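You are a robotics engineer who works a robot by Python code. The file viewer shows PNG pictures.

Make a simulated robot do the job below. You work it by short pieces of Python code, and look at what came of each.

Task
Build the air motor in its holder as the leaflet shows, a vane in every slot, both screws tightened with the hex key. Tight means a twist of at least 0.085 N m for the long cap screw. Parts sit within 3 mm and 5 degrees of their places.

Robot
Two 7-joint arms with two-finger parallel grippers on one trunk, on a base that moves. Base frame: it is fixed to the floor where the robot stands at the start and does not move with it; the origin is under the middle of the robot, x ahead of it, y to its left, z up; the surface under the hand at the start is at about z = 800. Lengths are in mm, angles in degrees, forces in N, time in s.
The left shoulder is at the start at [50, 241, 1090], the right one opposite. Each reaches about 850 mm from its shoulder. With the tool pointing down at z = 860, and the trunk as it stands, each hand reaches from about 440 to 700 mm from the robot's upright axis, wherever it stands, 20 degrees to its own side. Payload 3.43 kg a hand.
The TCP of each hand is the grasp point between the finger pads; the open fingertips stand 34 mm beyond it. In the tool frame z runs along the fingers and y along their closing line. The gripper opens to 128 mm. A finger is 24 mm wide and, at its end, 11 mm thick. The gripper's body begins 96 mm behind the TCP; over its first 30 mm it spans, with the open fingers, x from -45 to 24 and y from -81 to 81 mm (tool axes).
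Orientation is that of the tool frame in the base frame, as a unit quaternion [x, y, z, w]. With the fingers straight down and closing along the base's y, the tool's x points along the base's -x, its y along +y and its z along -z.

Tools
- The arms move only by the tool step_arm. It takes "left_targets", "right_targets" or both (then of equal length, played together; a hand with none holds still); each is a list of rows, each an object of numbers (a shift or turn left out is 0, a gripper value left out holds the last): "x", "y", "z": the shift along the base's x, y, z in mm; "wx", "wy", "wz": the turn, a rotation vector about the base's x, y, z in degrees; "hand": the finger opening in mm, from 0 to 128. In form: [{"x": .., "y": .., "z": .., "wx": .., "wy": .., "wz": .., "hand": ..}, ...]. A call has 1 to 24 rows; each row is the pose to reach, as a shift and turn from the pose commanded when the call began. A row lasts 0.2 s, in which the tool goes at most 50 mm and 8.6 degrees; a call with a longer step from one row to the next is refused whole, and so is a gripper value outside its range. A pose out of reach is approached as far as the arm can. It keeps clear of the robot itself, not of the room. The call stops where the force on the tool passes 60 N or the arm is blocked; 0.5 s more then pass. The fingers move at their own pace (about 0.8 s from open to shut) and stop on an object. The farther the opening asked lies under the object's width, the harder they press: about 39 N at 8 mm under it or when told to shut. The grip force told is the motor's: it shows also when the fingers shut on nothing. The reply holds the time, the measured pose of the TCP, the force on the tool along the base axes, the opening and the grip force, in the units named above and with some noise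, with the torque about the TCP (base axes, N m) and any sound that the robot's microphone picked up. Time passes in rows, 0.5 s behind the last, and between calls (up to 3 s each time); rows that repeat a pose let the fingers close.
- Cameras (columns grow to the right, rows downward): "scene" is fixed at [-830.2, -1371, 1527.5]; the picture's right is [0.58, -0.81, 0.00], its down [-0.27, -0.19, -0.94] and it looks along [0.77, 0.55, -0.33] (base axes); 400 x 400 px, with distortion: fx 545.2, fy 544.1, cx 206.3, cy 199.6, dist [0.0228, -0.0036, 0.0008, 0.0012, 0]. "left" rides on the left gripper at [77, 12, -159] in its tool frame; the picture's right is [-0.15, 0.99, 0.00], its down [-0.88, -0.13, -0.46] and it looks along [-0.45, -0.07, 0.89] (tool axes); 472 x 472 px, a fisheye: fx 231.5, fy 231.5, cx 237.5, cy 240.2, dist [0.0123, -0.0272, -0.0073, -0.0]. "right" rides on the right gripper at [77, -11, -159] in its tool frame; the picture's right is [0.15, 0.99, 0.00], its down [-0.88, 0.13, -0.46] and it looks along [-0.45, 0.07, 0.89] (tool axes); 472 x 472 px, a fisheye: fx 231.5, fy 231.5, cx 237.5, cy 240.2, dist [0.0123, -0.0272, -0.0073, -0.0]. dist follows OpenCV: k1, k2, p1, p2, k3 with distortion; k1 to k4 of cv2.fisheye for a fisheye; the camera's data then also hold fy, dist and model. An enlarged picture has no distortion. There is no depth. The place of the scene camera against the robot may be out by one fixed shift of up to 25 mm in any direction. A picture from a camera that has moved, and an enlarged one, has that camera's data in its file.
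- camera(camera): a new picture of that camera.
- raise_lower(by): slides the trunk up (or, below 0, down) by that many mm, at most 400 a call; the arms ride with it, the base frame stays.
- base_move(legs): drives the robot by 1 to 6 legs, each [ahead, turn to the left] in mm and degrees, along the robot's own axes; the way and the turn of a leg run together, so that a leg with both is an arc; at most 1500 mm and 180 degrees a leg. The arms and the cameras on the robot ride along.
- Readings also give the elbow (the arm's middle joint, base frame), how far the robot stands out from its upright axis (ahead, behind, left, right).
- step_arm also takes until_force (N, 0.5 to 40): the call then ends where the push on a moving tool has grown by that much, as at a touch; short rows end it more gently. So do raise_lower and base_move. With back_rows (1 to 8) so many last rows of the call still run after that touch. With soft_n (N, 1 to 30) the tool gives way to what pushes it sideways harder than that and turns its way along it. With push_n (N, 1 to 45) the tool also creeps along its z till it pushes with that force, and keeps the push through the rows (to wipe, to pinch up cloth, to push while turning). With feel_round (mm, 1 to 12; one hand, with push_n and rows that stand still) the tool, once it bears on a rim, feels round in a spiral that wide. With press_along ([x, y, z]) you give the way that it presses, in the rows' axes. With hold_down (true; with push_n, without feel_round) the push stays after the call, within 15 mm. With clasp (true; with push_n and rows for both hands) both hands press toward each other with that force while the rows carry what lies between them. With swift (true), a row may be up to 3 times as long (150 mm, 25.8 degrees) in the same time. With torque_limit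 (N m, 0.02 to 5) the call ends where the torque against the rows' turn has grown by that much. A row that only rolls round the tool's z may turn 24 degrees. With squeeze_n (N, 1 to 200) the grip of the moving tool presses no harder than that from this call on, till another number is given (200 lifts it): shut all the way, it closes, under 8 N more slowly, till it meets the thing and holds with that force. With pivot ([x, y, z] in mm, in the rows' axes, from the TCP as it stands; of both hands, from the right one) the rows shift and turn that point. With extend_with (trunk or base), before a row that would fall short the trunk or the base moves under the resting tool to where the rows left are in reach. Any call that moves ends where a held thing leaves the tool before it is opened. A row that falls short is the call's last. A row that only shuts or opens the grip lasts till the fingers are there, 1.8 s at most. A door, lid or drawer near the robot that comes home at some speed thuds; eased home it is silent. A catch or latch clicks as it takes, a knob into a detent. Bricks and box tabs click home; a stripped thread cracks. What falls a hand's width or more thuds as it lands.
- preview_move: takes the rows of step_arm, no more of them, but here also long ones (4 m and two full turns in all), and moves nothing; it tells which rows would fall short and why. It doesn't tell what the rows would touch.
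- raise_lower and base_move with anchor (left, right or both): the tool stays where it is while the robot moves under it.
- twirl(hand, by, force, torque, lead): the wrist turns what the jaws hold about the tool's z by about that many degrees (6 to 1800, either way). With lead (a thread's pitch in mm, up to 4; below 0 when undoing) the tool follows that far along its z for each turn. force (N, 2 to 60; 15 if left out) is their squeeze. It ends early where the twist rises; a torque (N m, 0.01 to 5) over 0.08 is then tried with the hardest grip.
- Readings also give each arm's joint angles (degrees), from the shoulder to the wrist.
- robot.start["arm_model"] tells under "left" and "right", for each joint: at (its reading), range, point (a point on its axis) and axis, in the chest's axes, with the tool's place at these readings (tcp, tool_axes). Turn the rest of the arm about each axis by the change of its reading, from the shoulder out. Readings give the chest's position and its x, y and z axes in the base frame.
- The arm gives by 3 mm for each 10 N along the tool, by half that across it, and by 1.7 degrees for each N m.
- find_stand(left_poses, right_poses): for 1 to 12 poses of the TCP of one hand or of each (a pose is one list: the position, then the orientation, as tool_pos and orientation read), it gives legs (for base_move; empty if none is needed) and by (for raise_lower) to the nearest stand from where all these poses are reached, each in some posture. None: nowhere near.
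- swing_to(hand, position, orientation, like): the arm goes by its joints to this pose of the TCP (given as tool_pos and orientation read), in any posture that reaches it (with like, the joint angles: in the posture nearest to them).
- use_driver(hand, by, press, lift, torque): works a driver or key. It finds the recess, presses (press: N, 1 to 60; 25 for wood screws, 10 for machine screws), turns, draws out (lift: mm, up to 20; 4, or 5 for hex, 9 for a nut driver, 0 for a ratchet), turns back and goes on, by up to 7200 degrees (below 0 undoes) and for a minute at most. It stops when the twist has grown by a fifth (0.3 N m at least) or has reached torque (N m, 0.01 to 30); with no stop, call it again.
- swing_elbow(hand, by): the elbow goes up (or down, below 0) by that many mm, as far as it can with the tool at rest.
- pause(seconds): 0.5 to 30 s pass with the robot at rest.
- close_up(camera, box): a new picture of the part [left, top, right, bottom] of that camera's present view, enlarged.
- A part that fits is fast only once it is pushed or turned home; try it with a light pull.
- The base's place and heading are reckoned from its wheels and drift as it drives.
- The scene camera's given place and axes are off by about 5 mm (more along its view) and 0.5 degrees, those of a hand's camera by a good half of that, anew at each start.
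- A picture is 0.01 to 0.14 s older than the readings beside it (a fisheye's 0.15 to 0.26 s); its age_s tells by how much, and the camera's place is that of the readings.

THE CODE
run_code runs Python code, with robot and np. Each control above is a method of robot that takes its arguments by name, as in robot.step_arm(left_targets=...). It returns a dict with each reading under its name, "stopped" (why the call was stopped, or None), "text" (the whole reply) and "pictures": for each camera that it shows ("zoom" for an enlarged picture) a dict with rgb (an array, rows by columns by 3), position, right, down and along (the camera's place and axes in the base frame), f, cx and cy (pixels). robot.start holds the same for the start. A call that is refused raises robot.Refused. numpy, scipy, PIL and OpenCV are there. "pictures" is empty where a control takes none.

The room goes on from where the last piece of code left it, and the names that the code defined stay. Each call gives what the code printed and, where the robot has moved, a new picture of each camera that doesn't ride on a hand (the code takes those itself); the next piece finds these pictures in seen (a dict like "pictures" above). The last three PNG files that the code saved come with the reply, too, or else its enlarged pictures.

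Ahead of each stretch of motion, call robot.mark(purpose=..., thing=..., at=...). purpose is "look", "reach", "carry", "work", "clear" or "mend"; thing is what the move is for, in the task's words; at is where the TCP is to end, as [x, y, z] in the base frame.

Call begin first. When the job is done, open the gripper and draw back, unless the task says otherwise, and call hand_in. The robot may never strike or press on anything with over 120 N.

Request:
begin()

```text
The code runs in /workdir/runs/start0.
time_s: 0.0
left_tool_pos: [369.3, -56.1, 1095.2]
left_orientation: [0.0, 1.0, 0.0, -0.001]
left_ft_force: [0.2, -0.2, 0.2]
left_ft_torque: [-0.02, 0.0, -0.02]
left_grip_width: 128.3
left_grasp_force: 0.1
left_joint angles: [114.1, -0.1, -73.0, 78.3, -68.4, 110.1, -94.0]
left_elbow: [326.7, 221.5, 1223.2]
right_tool_pos: [285.3, -334.9, 1145.3]
right_orientation: [0.0, 1.0, 0.0, 0.0]
right_ft_force: [-0.6, -0.2, -0.8]
right_ft_torque: [-0.02, -0.01, -0.01]
right_grip_width: 127.9
right_grasp_force: 0.0
right_joint angles: [1.3, 121.9, 38.6, 109.2, -43.8, 110.1, -141.1]
right_elbow: [62.9, -499.1, 1264.1]
trunk travel left (down, up): [-261.0, 140.0]
robot x, y, heading: [1.8, -1.6, -0.1]
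stands out: [414.0, 280.0, 296.0, 572.0]
chest position: [0.6, 0.7, 1089.3]
chest axes: [[1.0, 0.0, 0.0], [0.0, 1.0, 0.0], [0.0, 0.0, 1.0]]
at 0 s; pictures: scene
```

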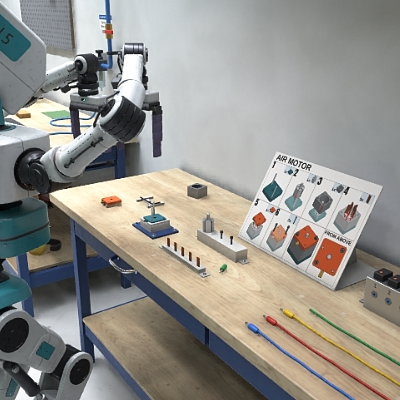

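```python
from PIL import Image
import cv2, json
def save(p,name,scale=1):
    im=Image.fromarray(p['rgb'] if isinstance(p,dict) else p)
    if scale!=1: im=im.resize((int(im.width*scale),int(im.height*scale)),Image.LANCZOS)
    im.save(name)
print(robot.start.keys())
print(robot.start['arm_model'])
r=robot.close_up(camera='scene',box=[235,145,390,300]); print(r['text']); save(r['pictures']['zoom'],'a.png',2)
print({k:(v if k!='rgb' else v.shape) for k,v in r['pictures']['zoom'].items()})
l=robot.camera(camera='left'); save(l['pictures']['left'],'b.png',2)
rr=robot.camera(camera='right'); save(rr['pictures']['right'],'c.png',2)
print({k:(v if k!='rgb' else v.shape) for k,v in l['pictures']['left'].items()})
```

```text
dict_keys(['stopped', 'text', 'time_s', 'left_tool_pos', 'left_orientation', 'left_ft_force', 'left_ft_torque', 'left_grip_width', 'left_grasp_force', 'left_joint angles', 'left_elbow', 'right_tool_pos', 'right_orientation', 'right_ft_force', 'right_ft_torque', 'right_grip_width', 'right_grasp_force', 'right_joint angles', 'right_elbow', 'trunk travel left (down, up)', 'robot x, y, heading', 'stands out', 'chest position', 'chest axes', 'pictures', 'arm_model'])
{'left': {'at': [114.13, -0.11, -72.98, 78.32, -68.36, 110.07, -93.96], 'range': [[-66.0, 170.0], [-23.0, 147.0], [-147.0, 147.0], [2.0, 144.0], [-164.0, 164.0], [-115.0, 115.0], [-172.0, 172.0]], 'point': [[50.0, 176.8, 0.0], [50.0, 241.2, 0.0], [134.9, 241.0, 38.0], [330.5, 221.4, 132.0], [355.2, 135.3, 171.9], [368.6, -55.8, 242.0], [368.6, -55.8, 187.0]], 'axis': [[0.0, -1.0, 0.0], [-0.4087, 0.0, 0.9127], [-0.9127, 0.002, -0.4087], [0.3903, -0.2927, -0.8729], [-0.0658, 0.9368, -0.3436], [0.9975, 0.0701, 0.0001], [-0.0001, 0.0004, 1.0]], 'slides': [False, False, False, False, False, False, False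], 'tcp': [368.6, -55.9, 6.0], 'tool_axes': [[-1.0, -0.001, -0.0001], [-0.001, 1.0, -0.0004], [0.0001, -0.0004, -1.0]]}, 'right': {'at': [1.3, 121.87, 38.56, 109.19, -43.79, 110.11, -141.09], 'range': [[-66.0, 170.0], [-23.0, 147.0], [-147.0, 147.0], [2.0, 144.0], [-164.0, 164.0], [-115.0, 115.0], [-172.0, 172.0]], 'point': [[50.0, -176.7, 0.0], [50.0, -241.1, 0.0], [48.9, -320.1, 49.1], [61.7, -497.8, 174.6], [136.7, -455.1, 221.1], [285.8, -334.8, 291.0], [285.8, -334.8, 236.0]], 'axis': [[0.0, -1.0, 0.0], [-0.9997, 0.0, -0.0226], [-0.0119, -0.8493, 0.5278], [-0.6382, 0.4128, 0.6498], [0.7309, 0.5899, 0.3431], [-0.628, 0.7782, -0.0003], [-0.0005, -0.0007, -1.0]], 'slides': [False, False, False, False, False, False, False], 'tcp': [285.7, -334.9, 55.0], 'tool_axes': [[-1.0, 0.0002, 0.0005], [0.0002, 1.0, -0.0007], [-0.0005, -0.0007, -1.0]]}}
2.58 times; it has an f, cx and cy of its own
{'position': array([ -830.2, -1371. ,  1527.5]), 'right': array([ 0.5823, -0.813 ,  0.    ]), 'down': array([-0.271 , -0.1941, -0.9428]), 'along': array([ 0.7665,  0.549 , -0.3334]), 'f': 1406.0, 'cx': -72.9, 'cy': 140.9, 'age_s': 0.052, 'rgb': (400, 400, 3)}
{'position': array([ 292.7,  -45.6, 1254.6]), 'right': array([0.1435, 0.9897, 0.    ]), 'down': array([ 0.8806, -0.1277,  0.4564]), 'along': array([ 0.4517, -0.0655, -0.8898]), 'f': 231.5, 'cx': 237.5, 'cy': 240.2, 'fy': 231.5, 'dist': array([ 0.0123, -0.0272, -0.0073, -0.    ]), 'model': 'fisheye', 'age_s': 0.231, 'rgb': (472, 472, 3)}
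at 0 s; pictures: a.png, b.png, c.png
```

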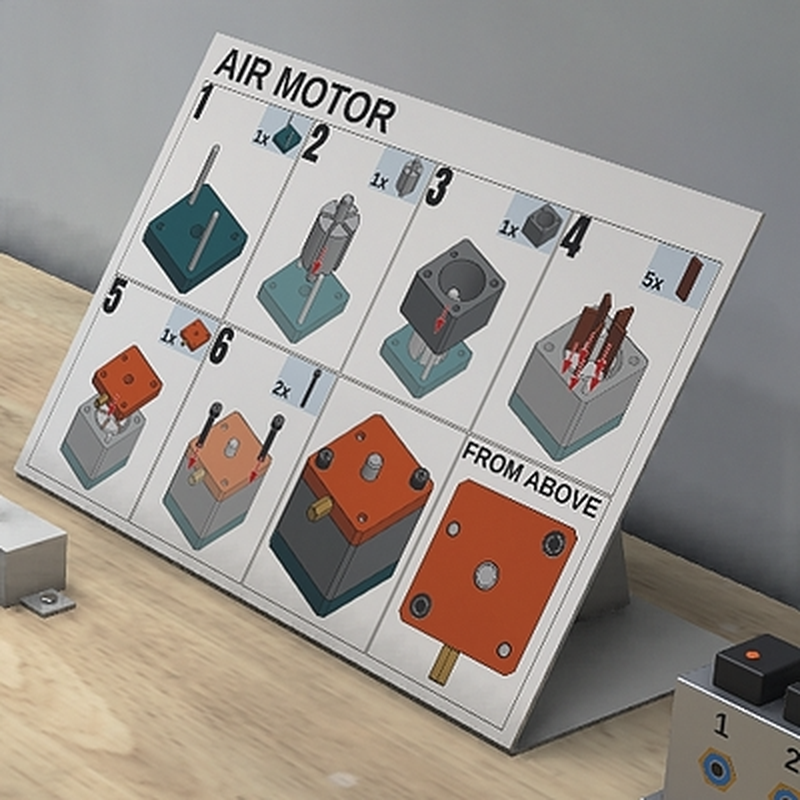

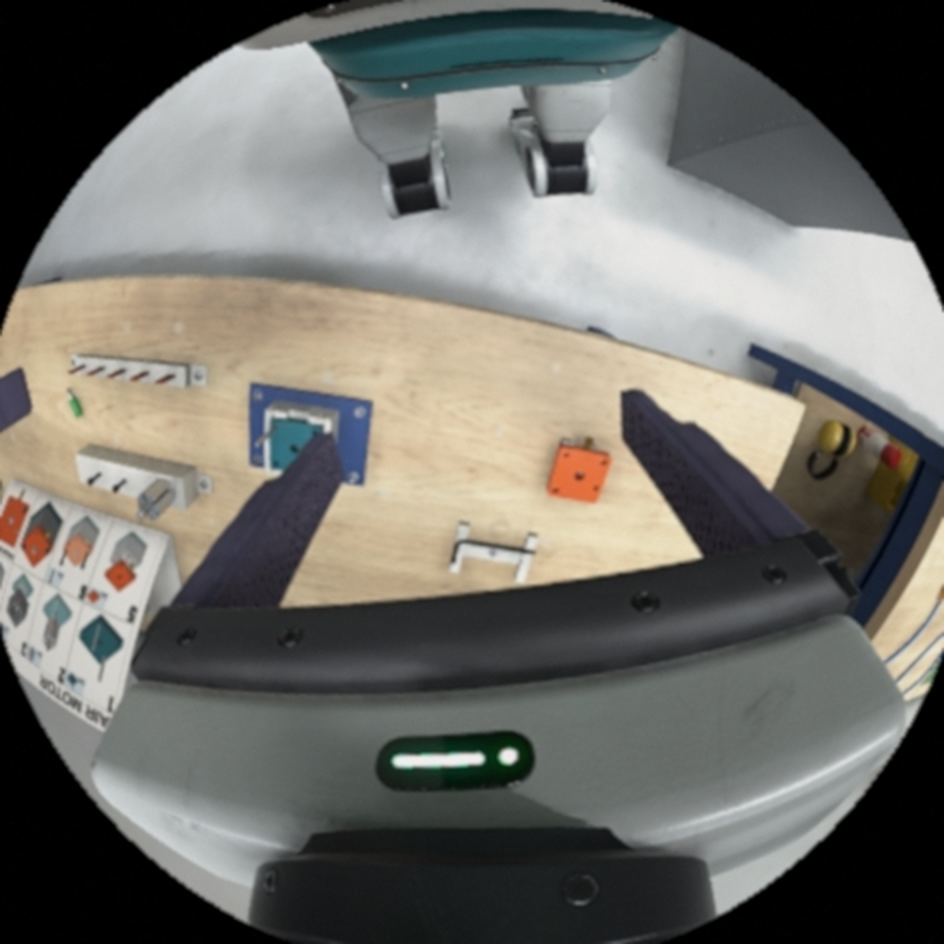

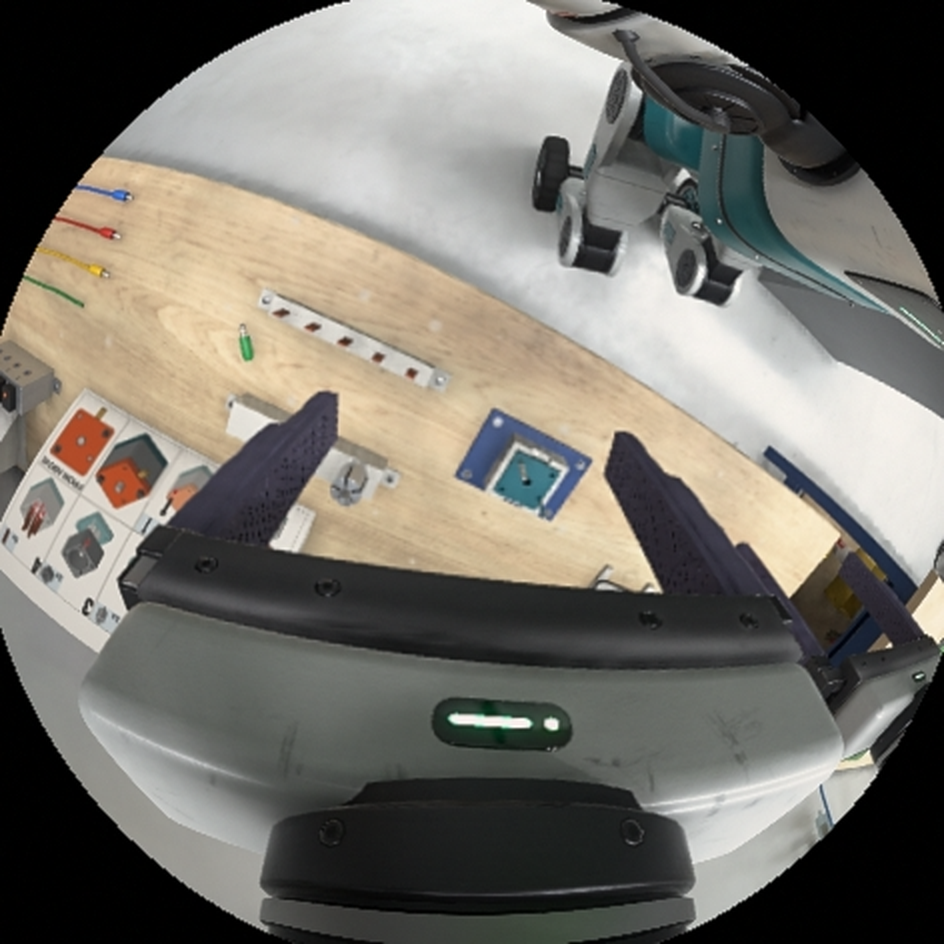

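```python
def cu(cam,box):
    r=robot.close_up(camera=cam,box=[float(b) for b in box]); return r['pictures']['zoom']
def tile(ps,name,cols=2,scale=1):
    ims=[p['rgb'] if isinstance(p,dict) else p for p in ps]
    h=max(i.shape[0] for i in ims); w=max(i.shape[1] for i in ims)
    rows=(len(ims)+cols-1)//cols
    out=np.zeros((rows*h,cols*w,3),np.uint8)
    for k,i in enumerate(ims): out[(k//cols)*h:(k//cols)*h+i.shape[0],(k%cols)*w:(k%cols)*w+i.shape[1]]=i
    save(out,name,scale)
tile([cu('scene',b) for b in [[255,160,320,225],[300,170,365,235]]],'a.png',2,2)
tile([cu('scene',b) for b in [[240,195,305,260],[285,218,355,288]]],'b.png',2,2)
tile([cu('scene',b) for b in [[125,185,185,245],[155,225,220,290],[190,205,255,270],[90,180,130,220],[175,170,215,210],[130,190,170,230]]],'c.png',3,1.5)
```

```text
at 0 s; pictures: a.png, b.png, c.png
```

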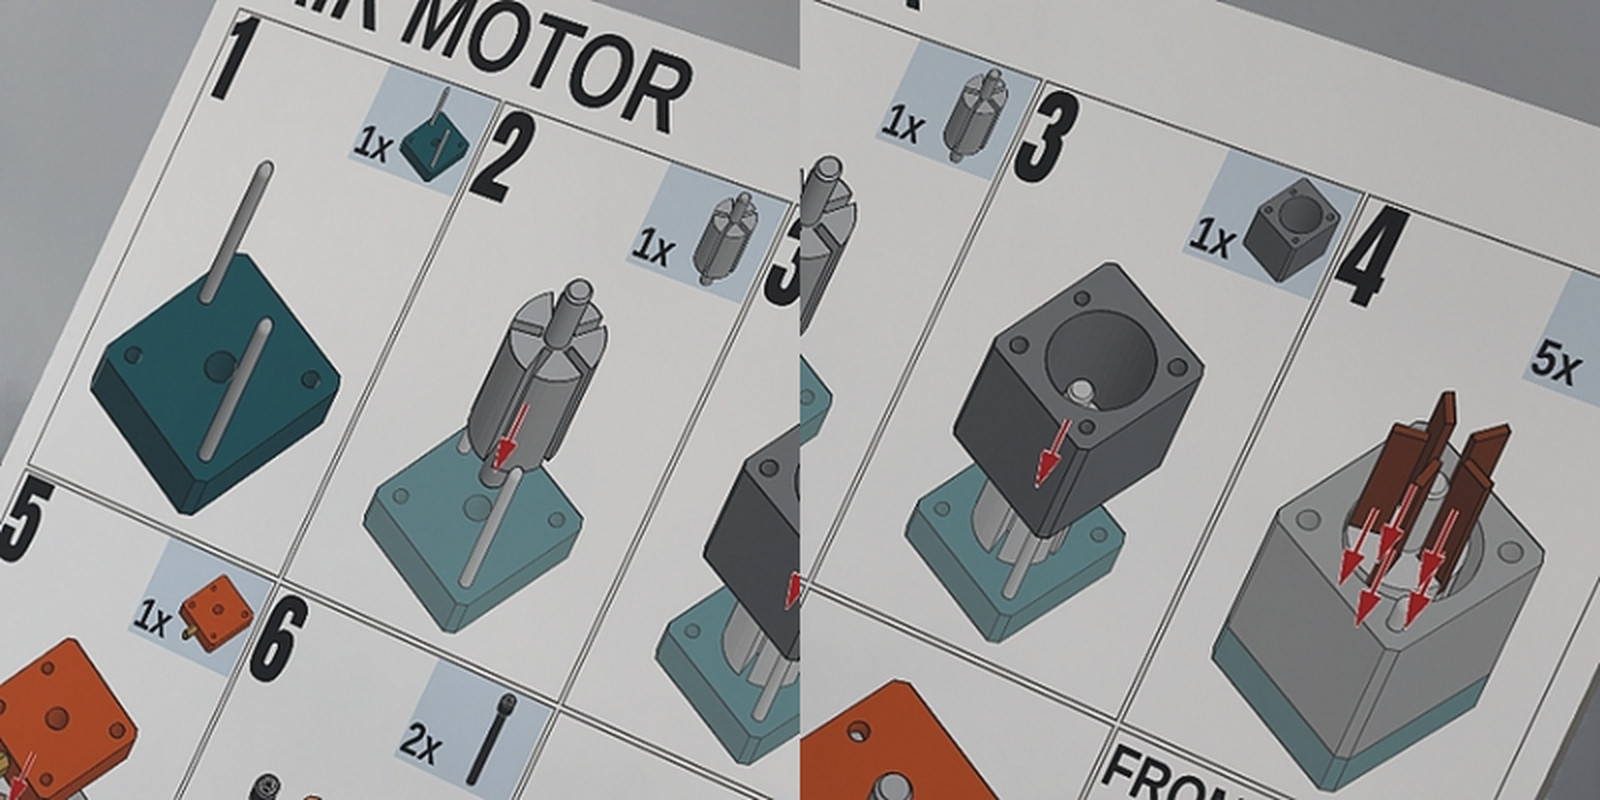

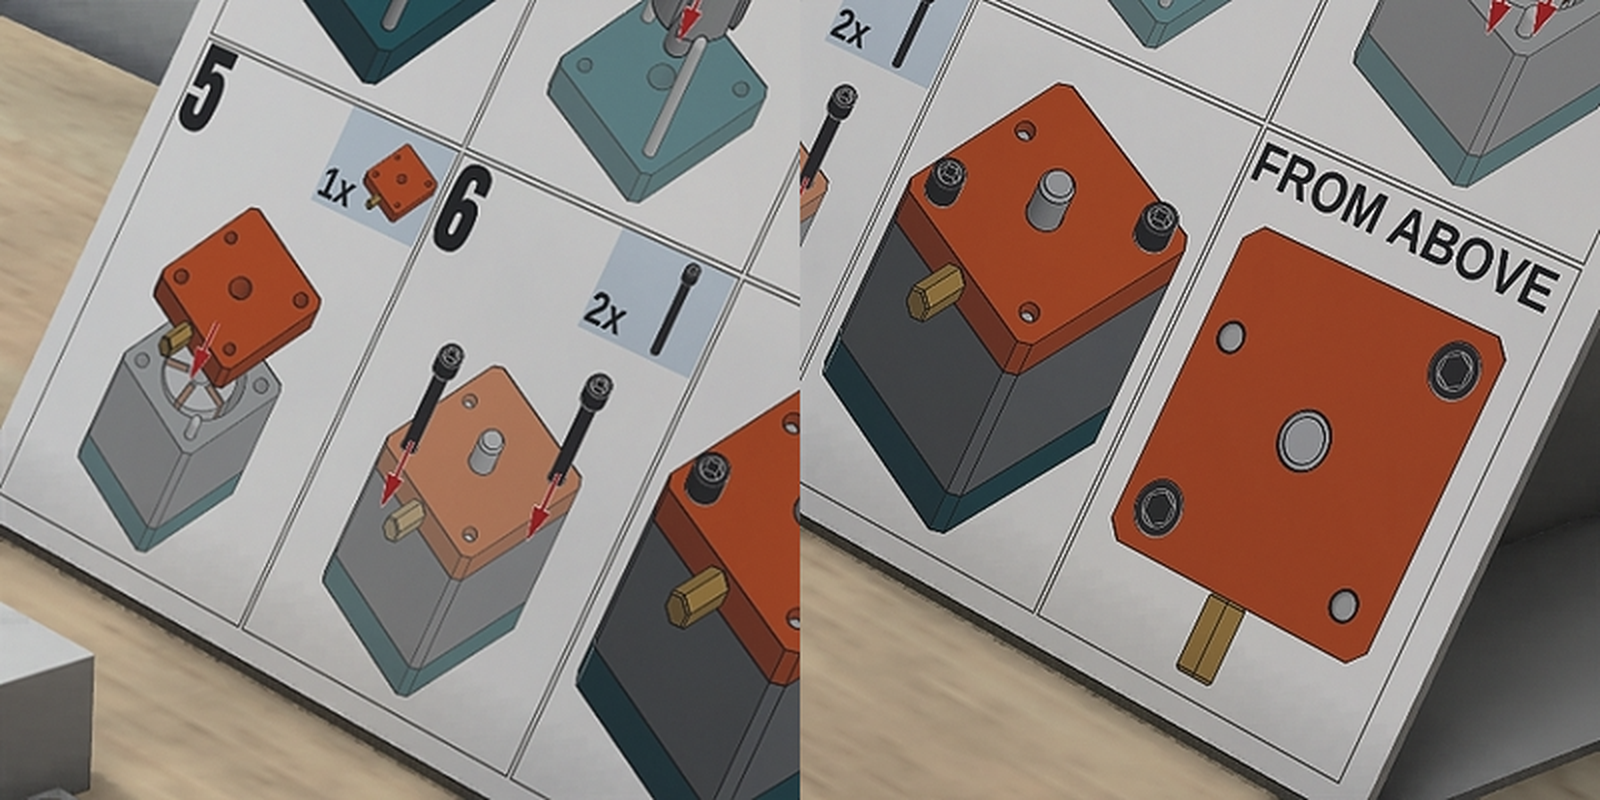

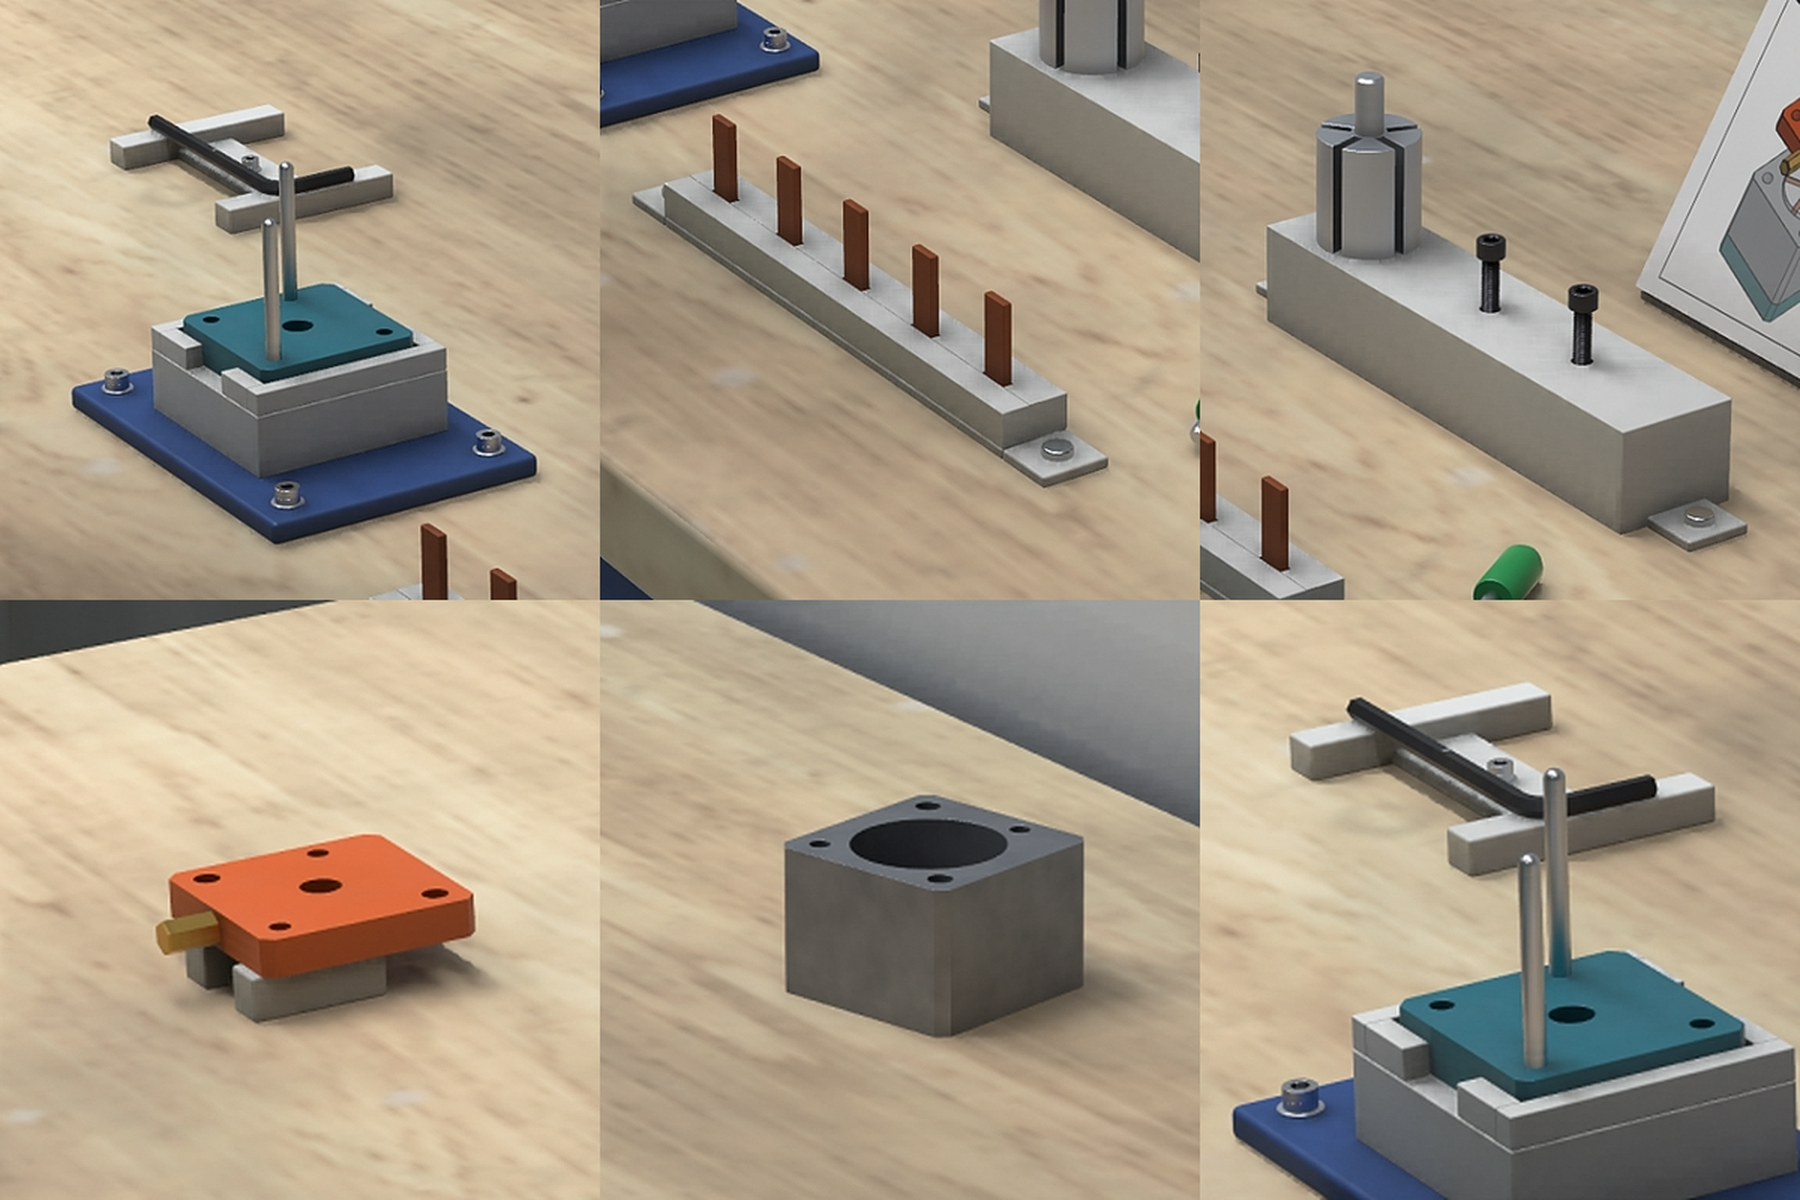

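```python
from scipy.spatial.transform import Rotation as Rot
from scipy.optimize import least_squares
np.set_printoptions(precision=2,suppress=True,linewidth=150)
def Rcam(p): return np.array([p['right'],p['down'],p['along']],float)
def proj(p,X):
    X=np.atleast_2d(np.array(X,float)); c=(X-p['position'])@Rcam(p).T
    if p.get('model')=='fisheye':
        r=np.hypot(c[:,0],c[:,1]); th=np.arctan2(r,c[:,2]); k=p['dist']
        td=th*(1+k[0]*th**2+k[1]*th**4+k[2]*th**6+k[3]*th**8)
        u=np.c_[p['cx']+p['f']*td*c[:,0]/r,p['cy']+p['fy']*td*c[:,1]/r]
    elif 'dist' in p:
        K=np.array([[p['f'],0,p['cx']],[0,p.get('fy',p['f']),p['cy']],[0,0,1]])
        u=cv2.projectPoints(c,np.zeros(3),np.zeros(3),K,np.array(p['dist'],float))[0][:,0]
    else:
        u=np.c_[p['cx']+p['f']*c[:,0]/c[:,2],p['cy']+p['f']*c[:,1]/c[:,2]]
    return u if len(u)>1 else u[0]
def ray(p,u):
    x=(u[0]-p['cx'])/p['f']; y=(u[1]-p['cy'])/p.get('fy',p['f'])
    if p.get('model')=='fisheye':
        td=np.hypot(x,y); th=td; k=p['dist']
        for _ in range(30): th=td/(1+k[0]*th**2+k[1]*th**4+k[2]*th**6+k[3]*th**8)
        d=np.array([np.sin(th)*x/td,np.sin(th)*y/td,np.cos(th)])
    elif 'dist' in p:
        q=cv2.undistortPoints(np.array([[[x,y]]]),np.eye(3),np.array(p['dist'],float))[0,0]; d=np.array([q[0],q[1],1])
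    else: d=np.array([x,y,1.])
    d=d@Rcam(p); return d/np.linalg.norm(d)
def onz(p,u,z):
    d=ray(p,u); o=np.array(p['position'],float); return o+d*(z-o[2])/d[2]
def tri(obs):
    A=np.zeros((3,3)); b=np.zeros(3)
    for p,u in obs:
        d=ray(p,u); M=np.eye(3)-np.outer(d,d); A+=M; b+=M@p['position']
    X=np.linalg.solve(A,b)
    return X,[float(np.linalg.norm(np.cross(X-p['position'],ray(p,u)))) for p,u in obs]
def cam(c): return robot.camera(camera=c)['pictures'][c]
def look(c,X,half=40,full=None):
    full=full or cam(c); u=proj(full,X)
    W=full['rgb'].shape[1]
    u=np.clip(u,half,W-half)
    return cu(c,[u[0]-half,u[1]-half,u[0]+half,u[1]+half])
L0=cam('left');R0=cam('right');S0=cam('scene')
for n,u in dict(holder=(148,222),cover=(290,238),key=(246,275),rotor=(75,252),v1=(83,190),v5=(38,185)).items(): print(n,onz(L0,u,830))
print('cyl',onz(S0,(197,187),835), 'holder',onz(S0,(155,217),830))
Lh=cu('left',[110,182,190,262]); Rh=cu('right',[225,198,305,278])
tile([Lh,Rh],'a.png',2,2)
print({k:(v if k!='rgb' else v.shape) for k,v in Lh.items()})
Lc=cu('left',[250,198,330,278]); Lk=cu('left',[206,235,286,315])
tile([Lc,Lk],'b.png',2,2)
Rr=cu('right',[135,198,215,278]); Lr=cu('left',[35,205,115,285])
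tile([Lr,Rr],'c.png',2,2)
```

```text
holder [ 439.3  -255.32  830.  ]
cover [518.86  32.26 830.  ]
key [598.17 -70.55 830.  ]
rotor [ 482.02 -495.49  830.  ]
v1 [ 337.14 -394.5   830.  ]
v5 [ 283.13 -548.32  830.  ]
cyl [ 865.33 -109.95  835.  ] holder [ 518.67 -182.8   830.  ]
{'position': array([ 292.7,  -45.6, 1254.6]), 'right': array([0.14, 0.99, 0.  ]), 'down': array([ 0.88, -0.13,  0.46]), 'along': array([ 0.45, -0.07, -0.89]), 'f': 1121.6, 'cx': 705.9, 'cy': 337.6, 'age_s': 0.231, 'rgb': (472, 472, 3)}
at 0 s; pictures: a.png, b.png, c.png
```

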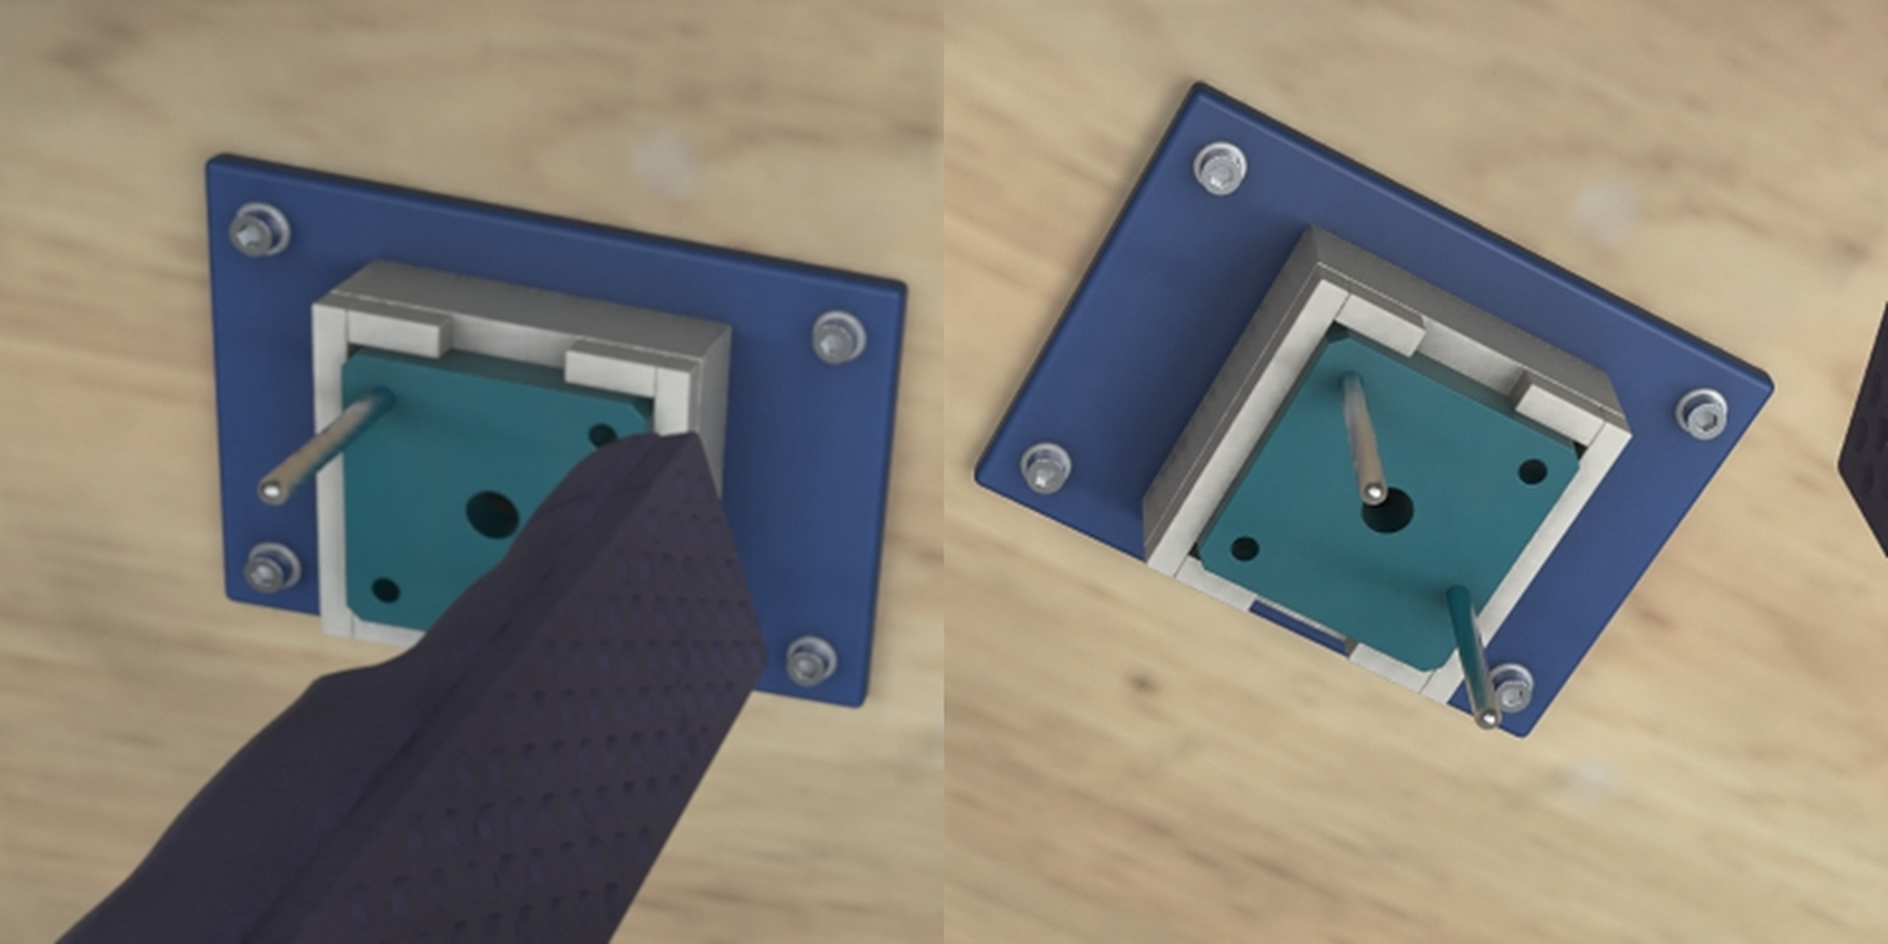

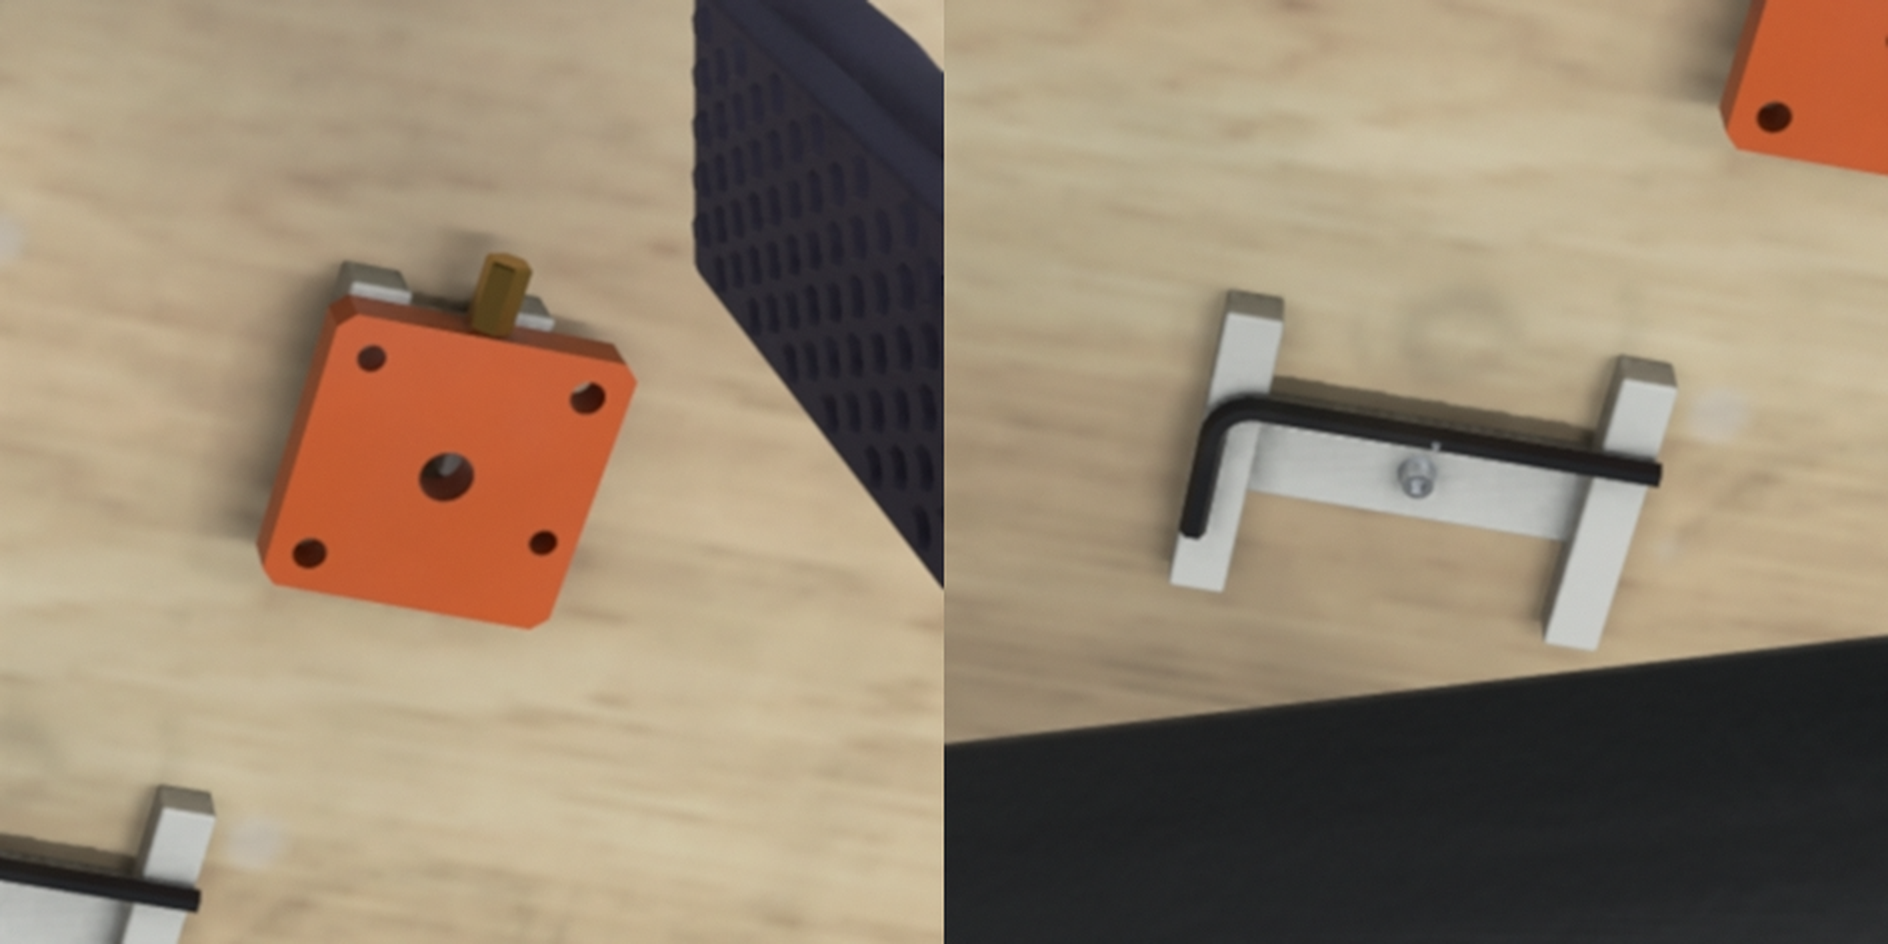

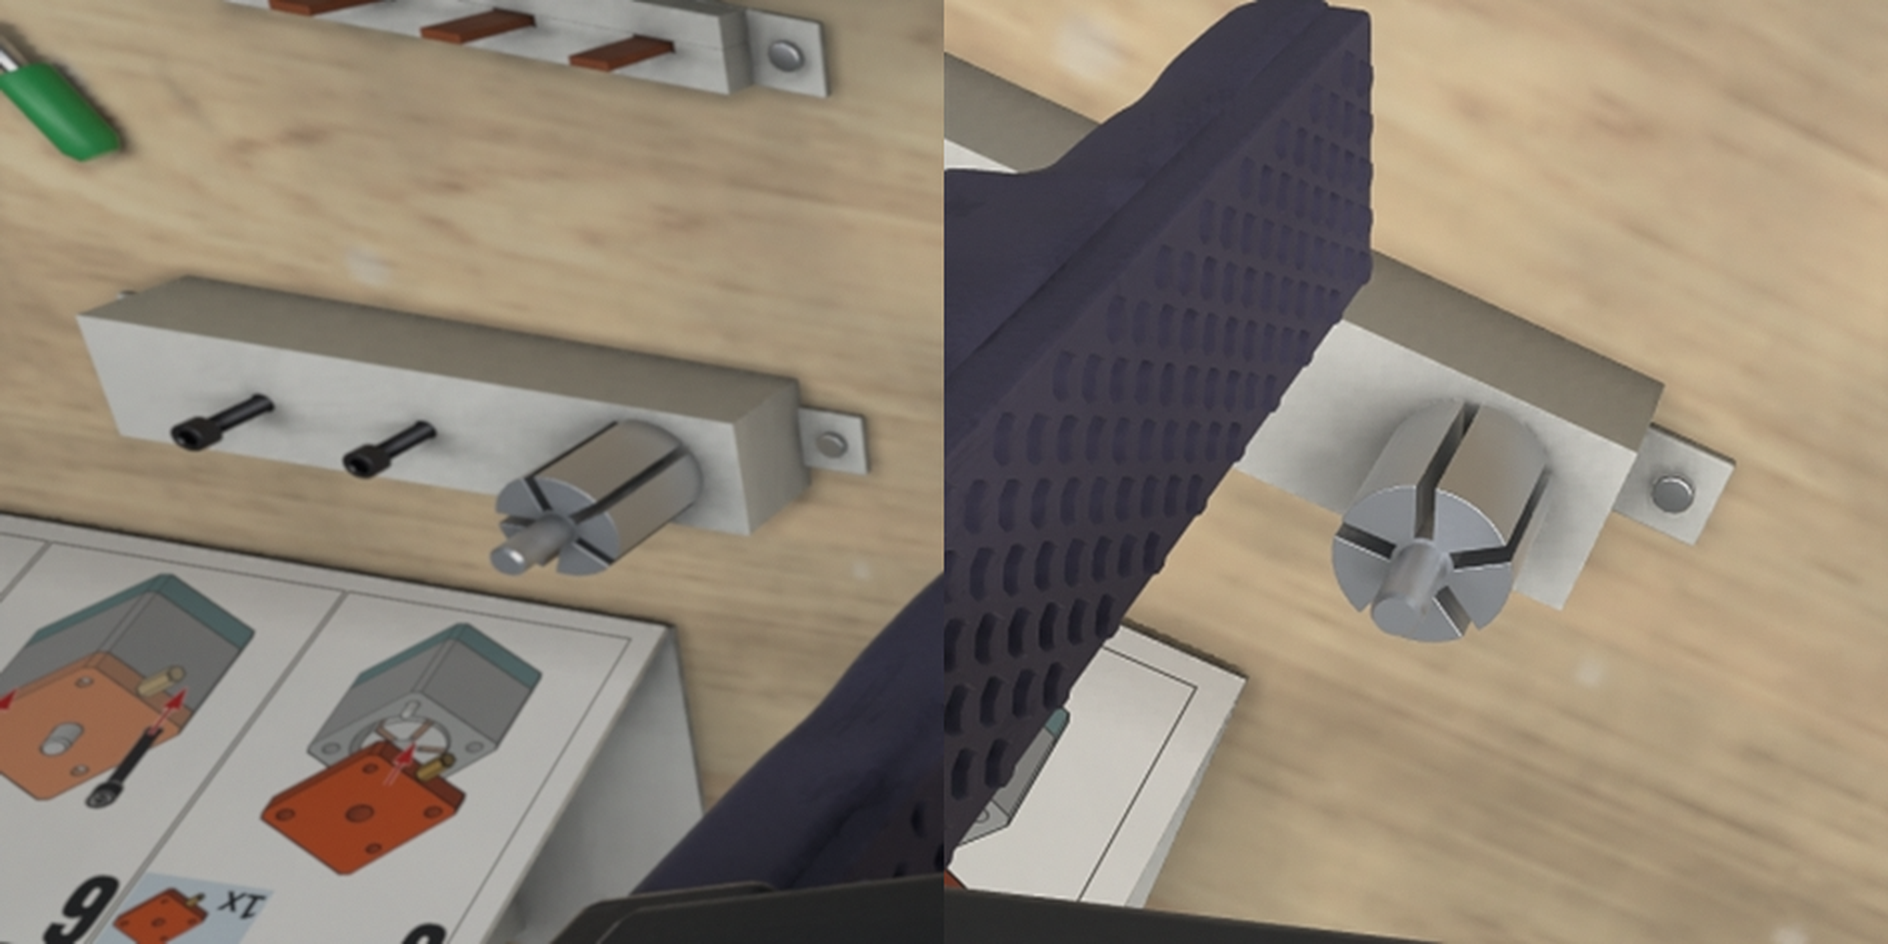

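```python
def d2(x,y,s=2,ox=0,oy=0): return np.array([(x-ox+.5)/s-.5,(y-oy+.5)/s-.5])
pts=dict(c=((492,514),(1387,510)),pinA=((272,490),(1373,492)),h1=((602,436),(1532,471)),h2=((385,590),(1245,548)),b1=((251,235),(1219,174)),b2=((834,343),(1707,419)),b3=((264,574),(1044,474)),b4=((805,667),(1513,694)))
for n,(a,b) in pts.items(): print(n,*tri([(Lh,d2(*a)),(Rh,d2(*b,ox=944))]))
print('rotor top',*tri([(Lr,d2(508,559)),(Rr,d2(1392,614,ox=944))]))
print('rack corner',*tri([(Lr,d2(734,423)),(Rr,d2(1635,452,ox=944))]))
print('rack corner',*tri([(Lr,d2(750,534)),(Rr,d2(1561,609,ox=944))]))
print('rack rivet',*tri([(Lr,d2(830,444)),(Rr,d2(1672,494,ox=944))]))
Sh=cu('scene',[122,183,189,250]); Sr=cu('scene',[188,205,255,272]); Sv=cu('scene',[152,223,219,290]); Sy=cu('scene',[165,155,232,222]); Sc=cu('scene',[80,167,147,234])
tile([Sh,Sr],'a.png',2,2.36); tile([Sy,Sc],'b.png',2,2.36)
Rv=cu('right',[125,115,230,220]); Lv=cu('left',[28,145,108,225])
tile([Lv,Rv],'c.png',2,2)
```

```text
c [ 439.89 -254.04  837.34] [1.6760467700388237, 1.6760467700389914]
pinA [ 412.7  -266.84  885.75] [1.569790233269479, 1.569790233269389]
h1 [ 427.13 -227.21  836.96] [1.5751981634333425, 1.5751981634333119]
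h2 [ 452.48 -280.76  838.04] [1.8951879409455645, 1.8951879409455128]
b1 [ 384.32 -296.43  809.28] [1.3230837213077071, 1.323083721307624]
b2 [ 423.8  -186.11  807.12] [1.6396497477286593, 1.6396497477286158]
b3 [ 456.15 -321.67  809.45] [1.867162027740755, 1.867162027740595]
b4 [ 495.54 -211.68  808.05] [2.0493354397641528, 2.0493354397642984]
rotor top [ 463.69 -453.68  892.82] [1.5186103608078014, 1.518610360807746]
rack corner [ 453.51 -418.62  832.18] [1.669647743788618, 1.6696477437887056]
rack corner [ 494.21 -432.46  833.19] [1.9212842882356238, 1.9212842882354257]
rack rivet [ 477.56 -413.98  803.58] [1.517916732297998, 1.5179167322981004]
at 0 s; pictures: a.png, b.png, c.png
```

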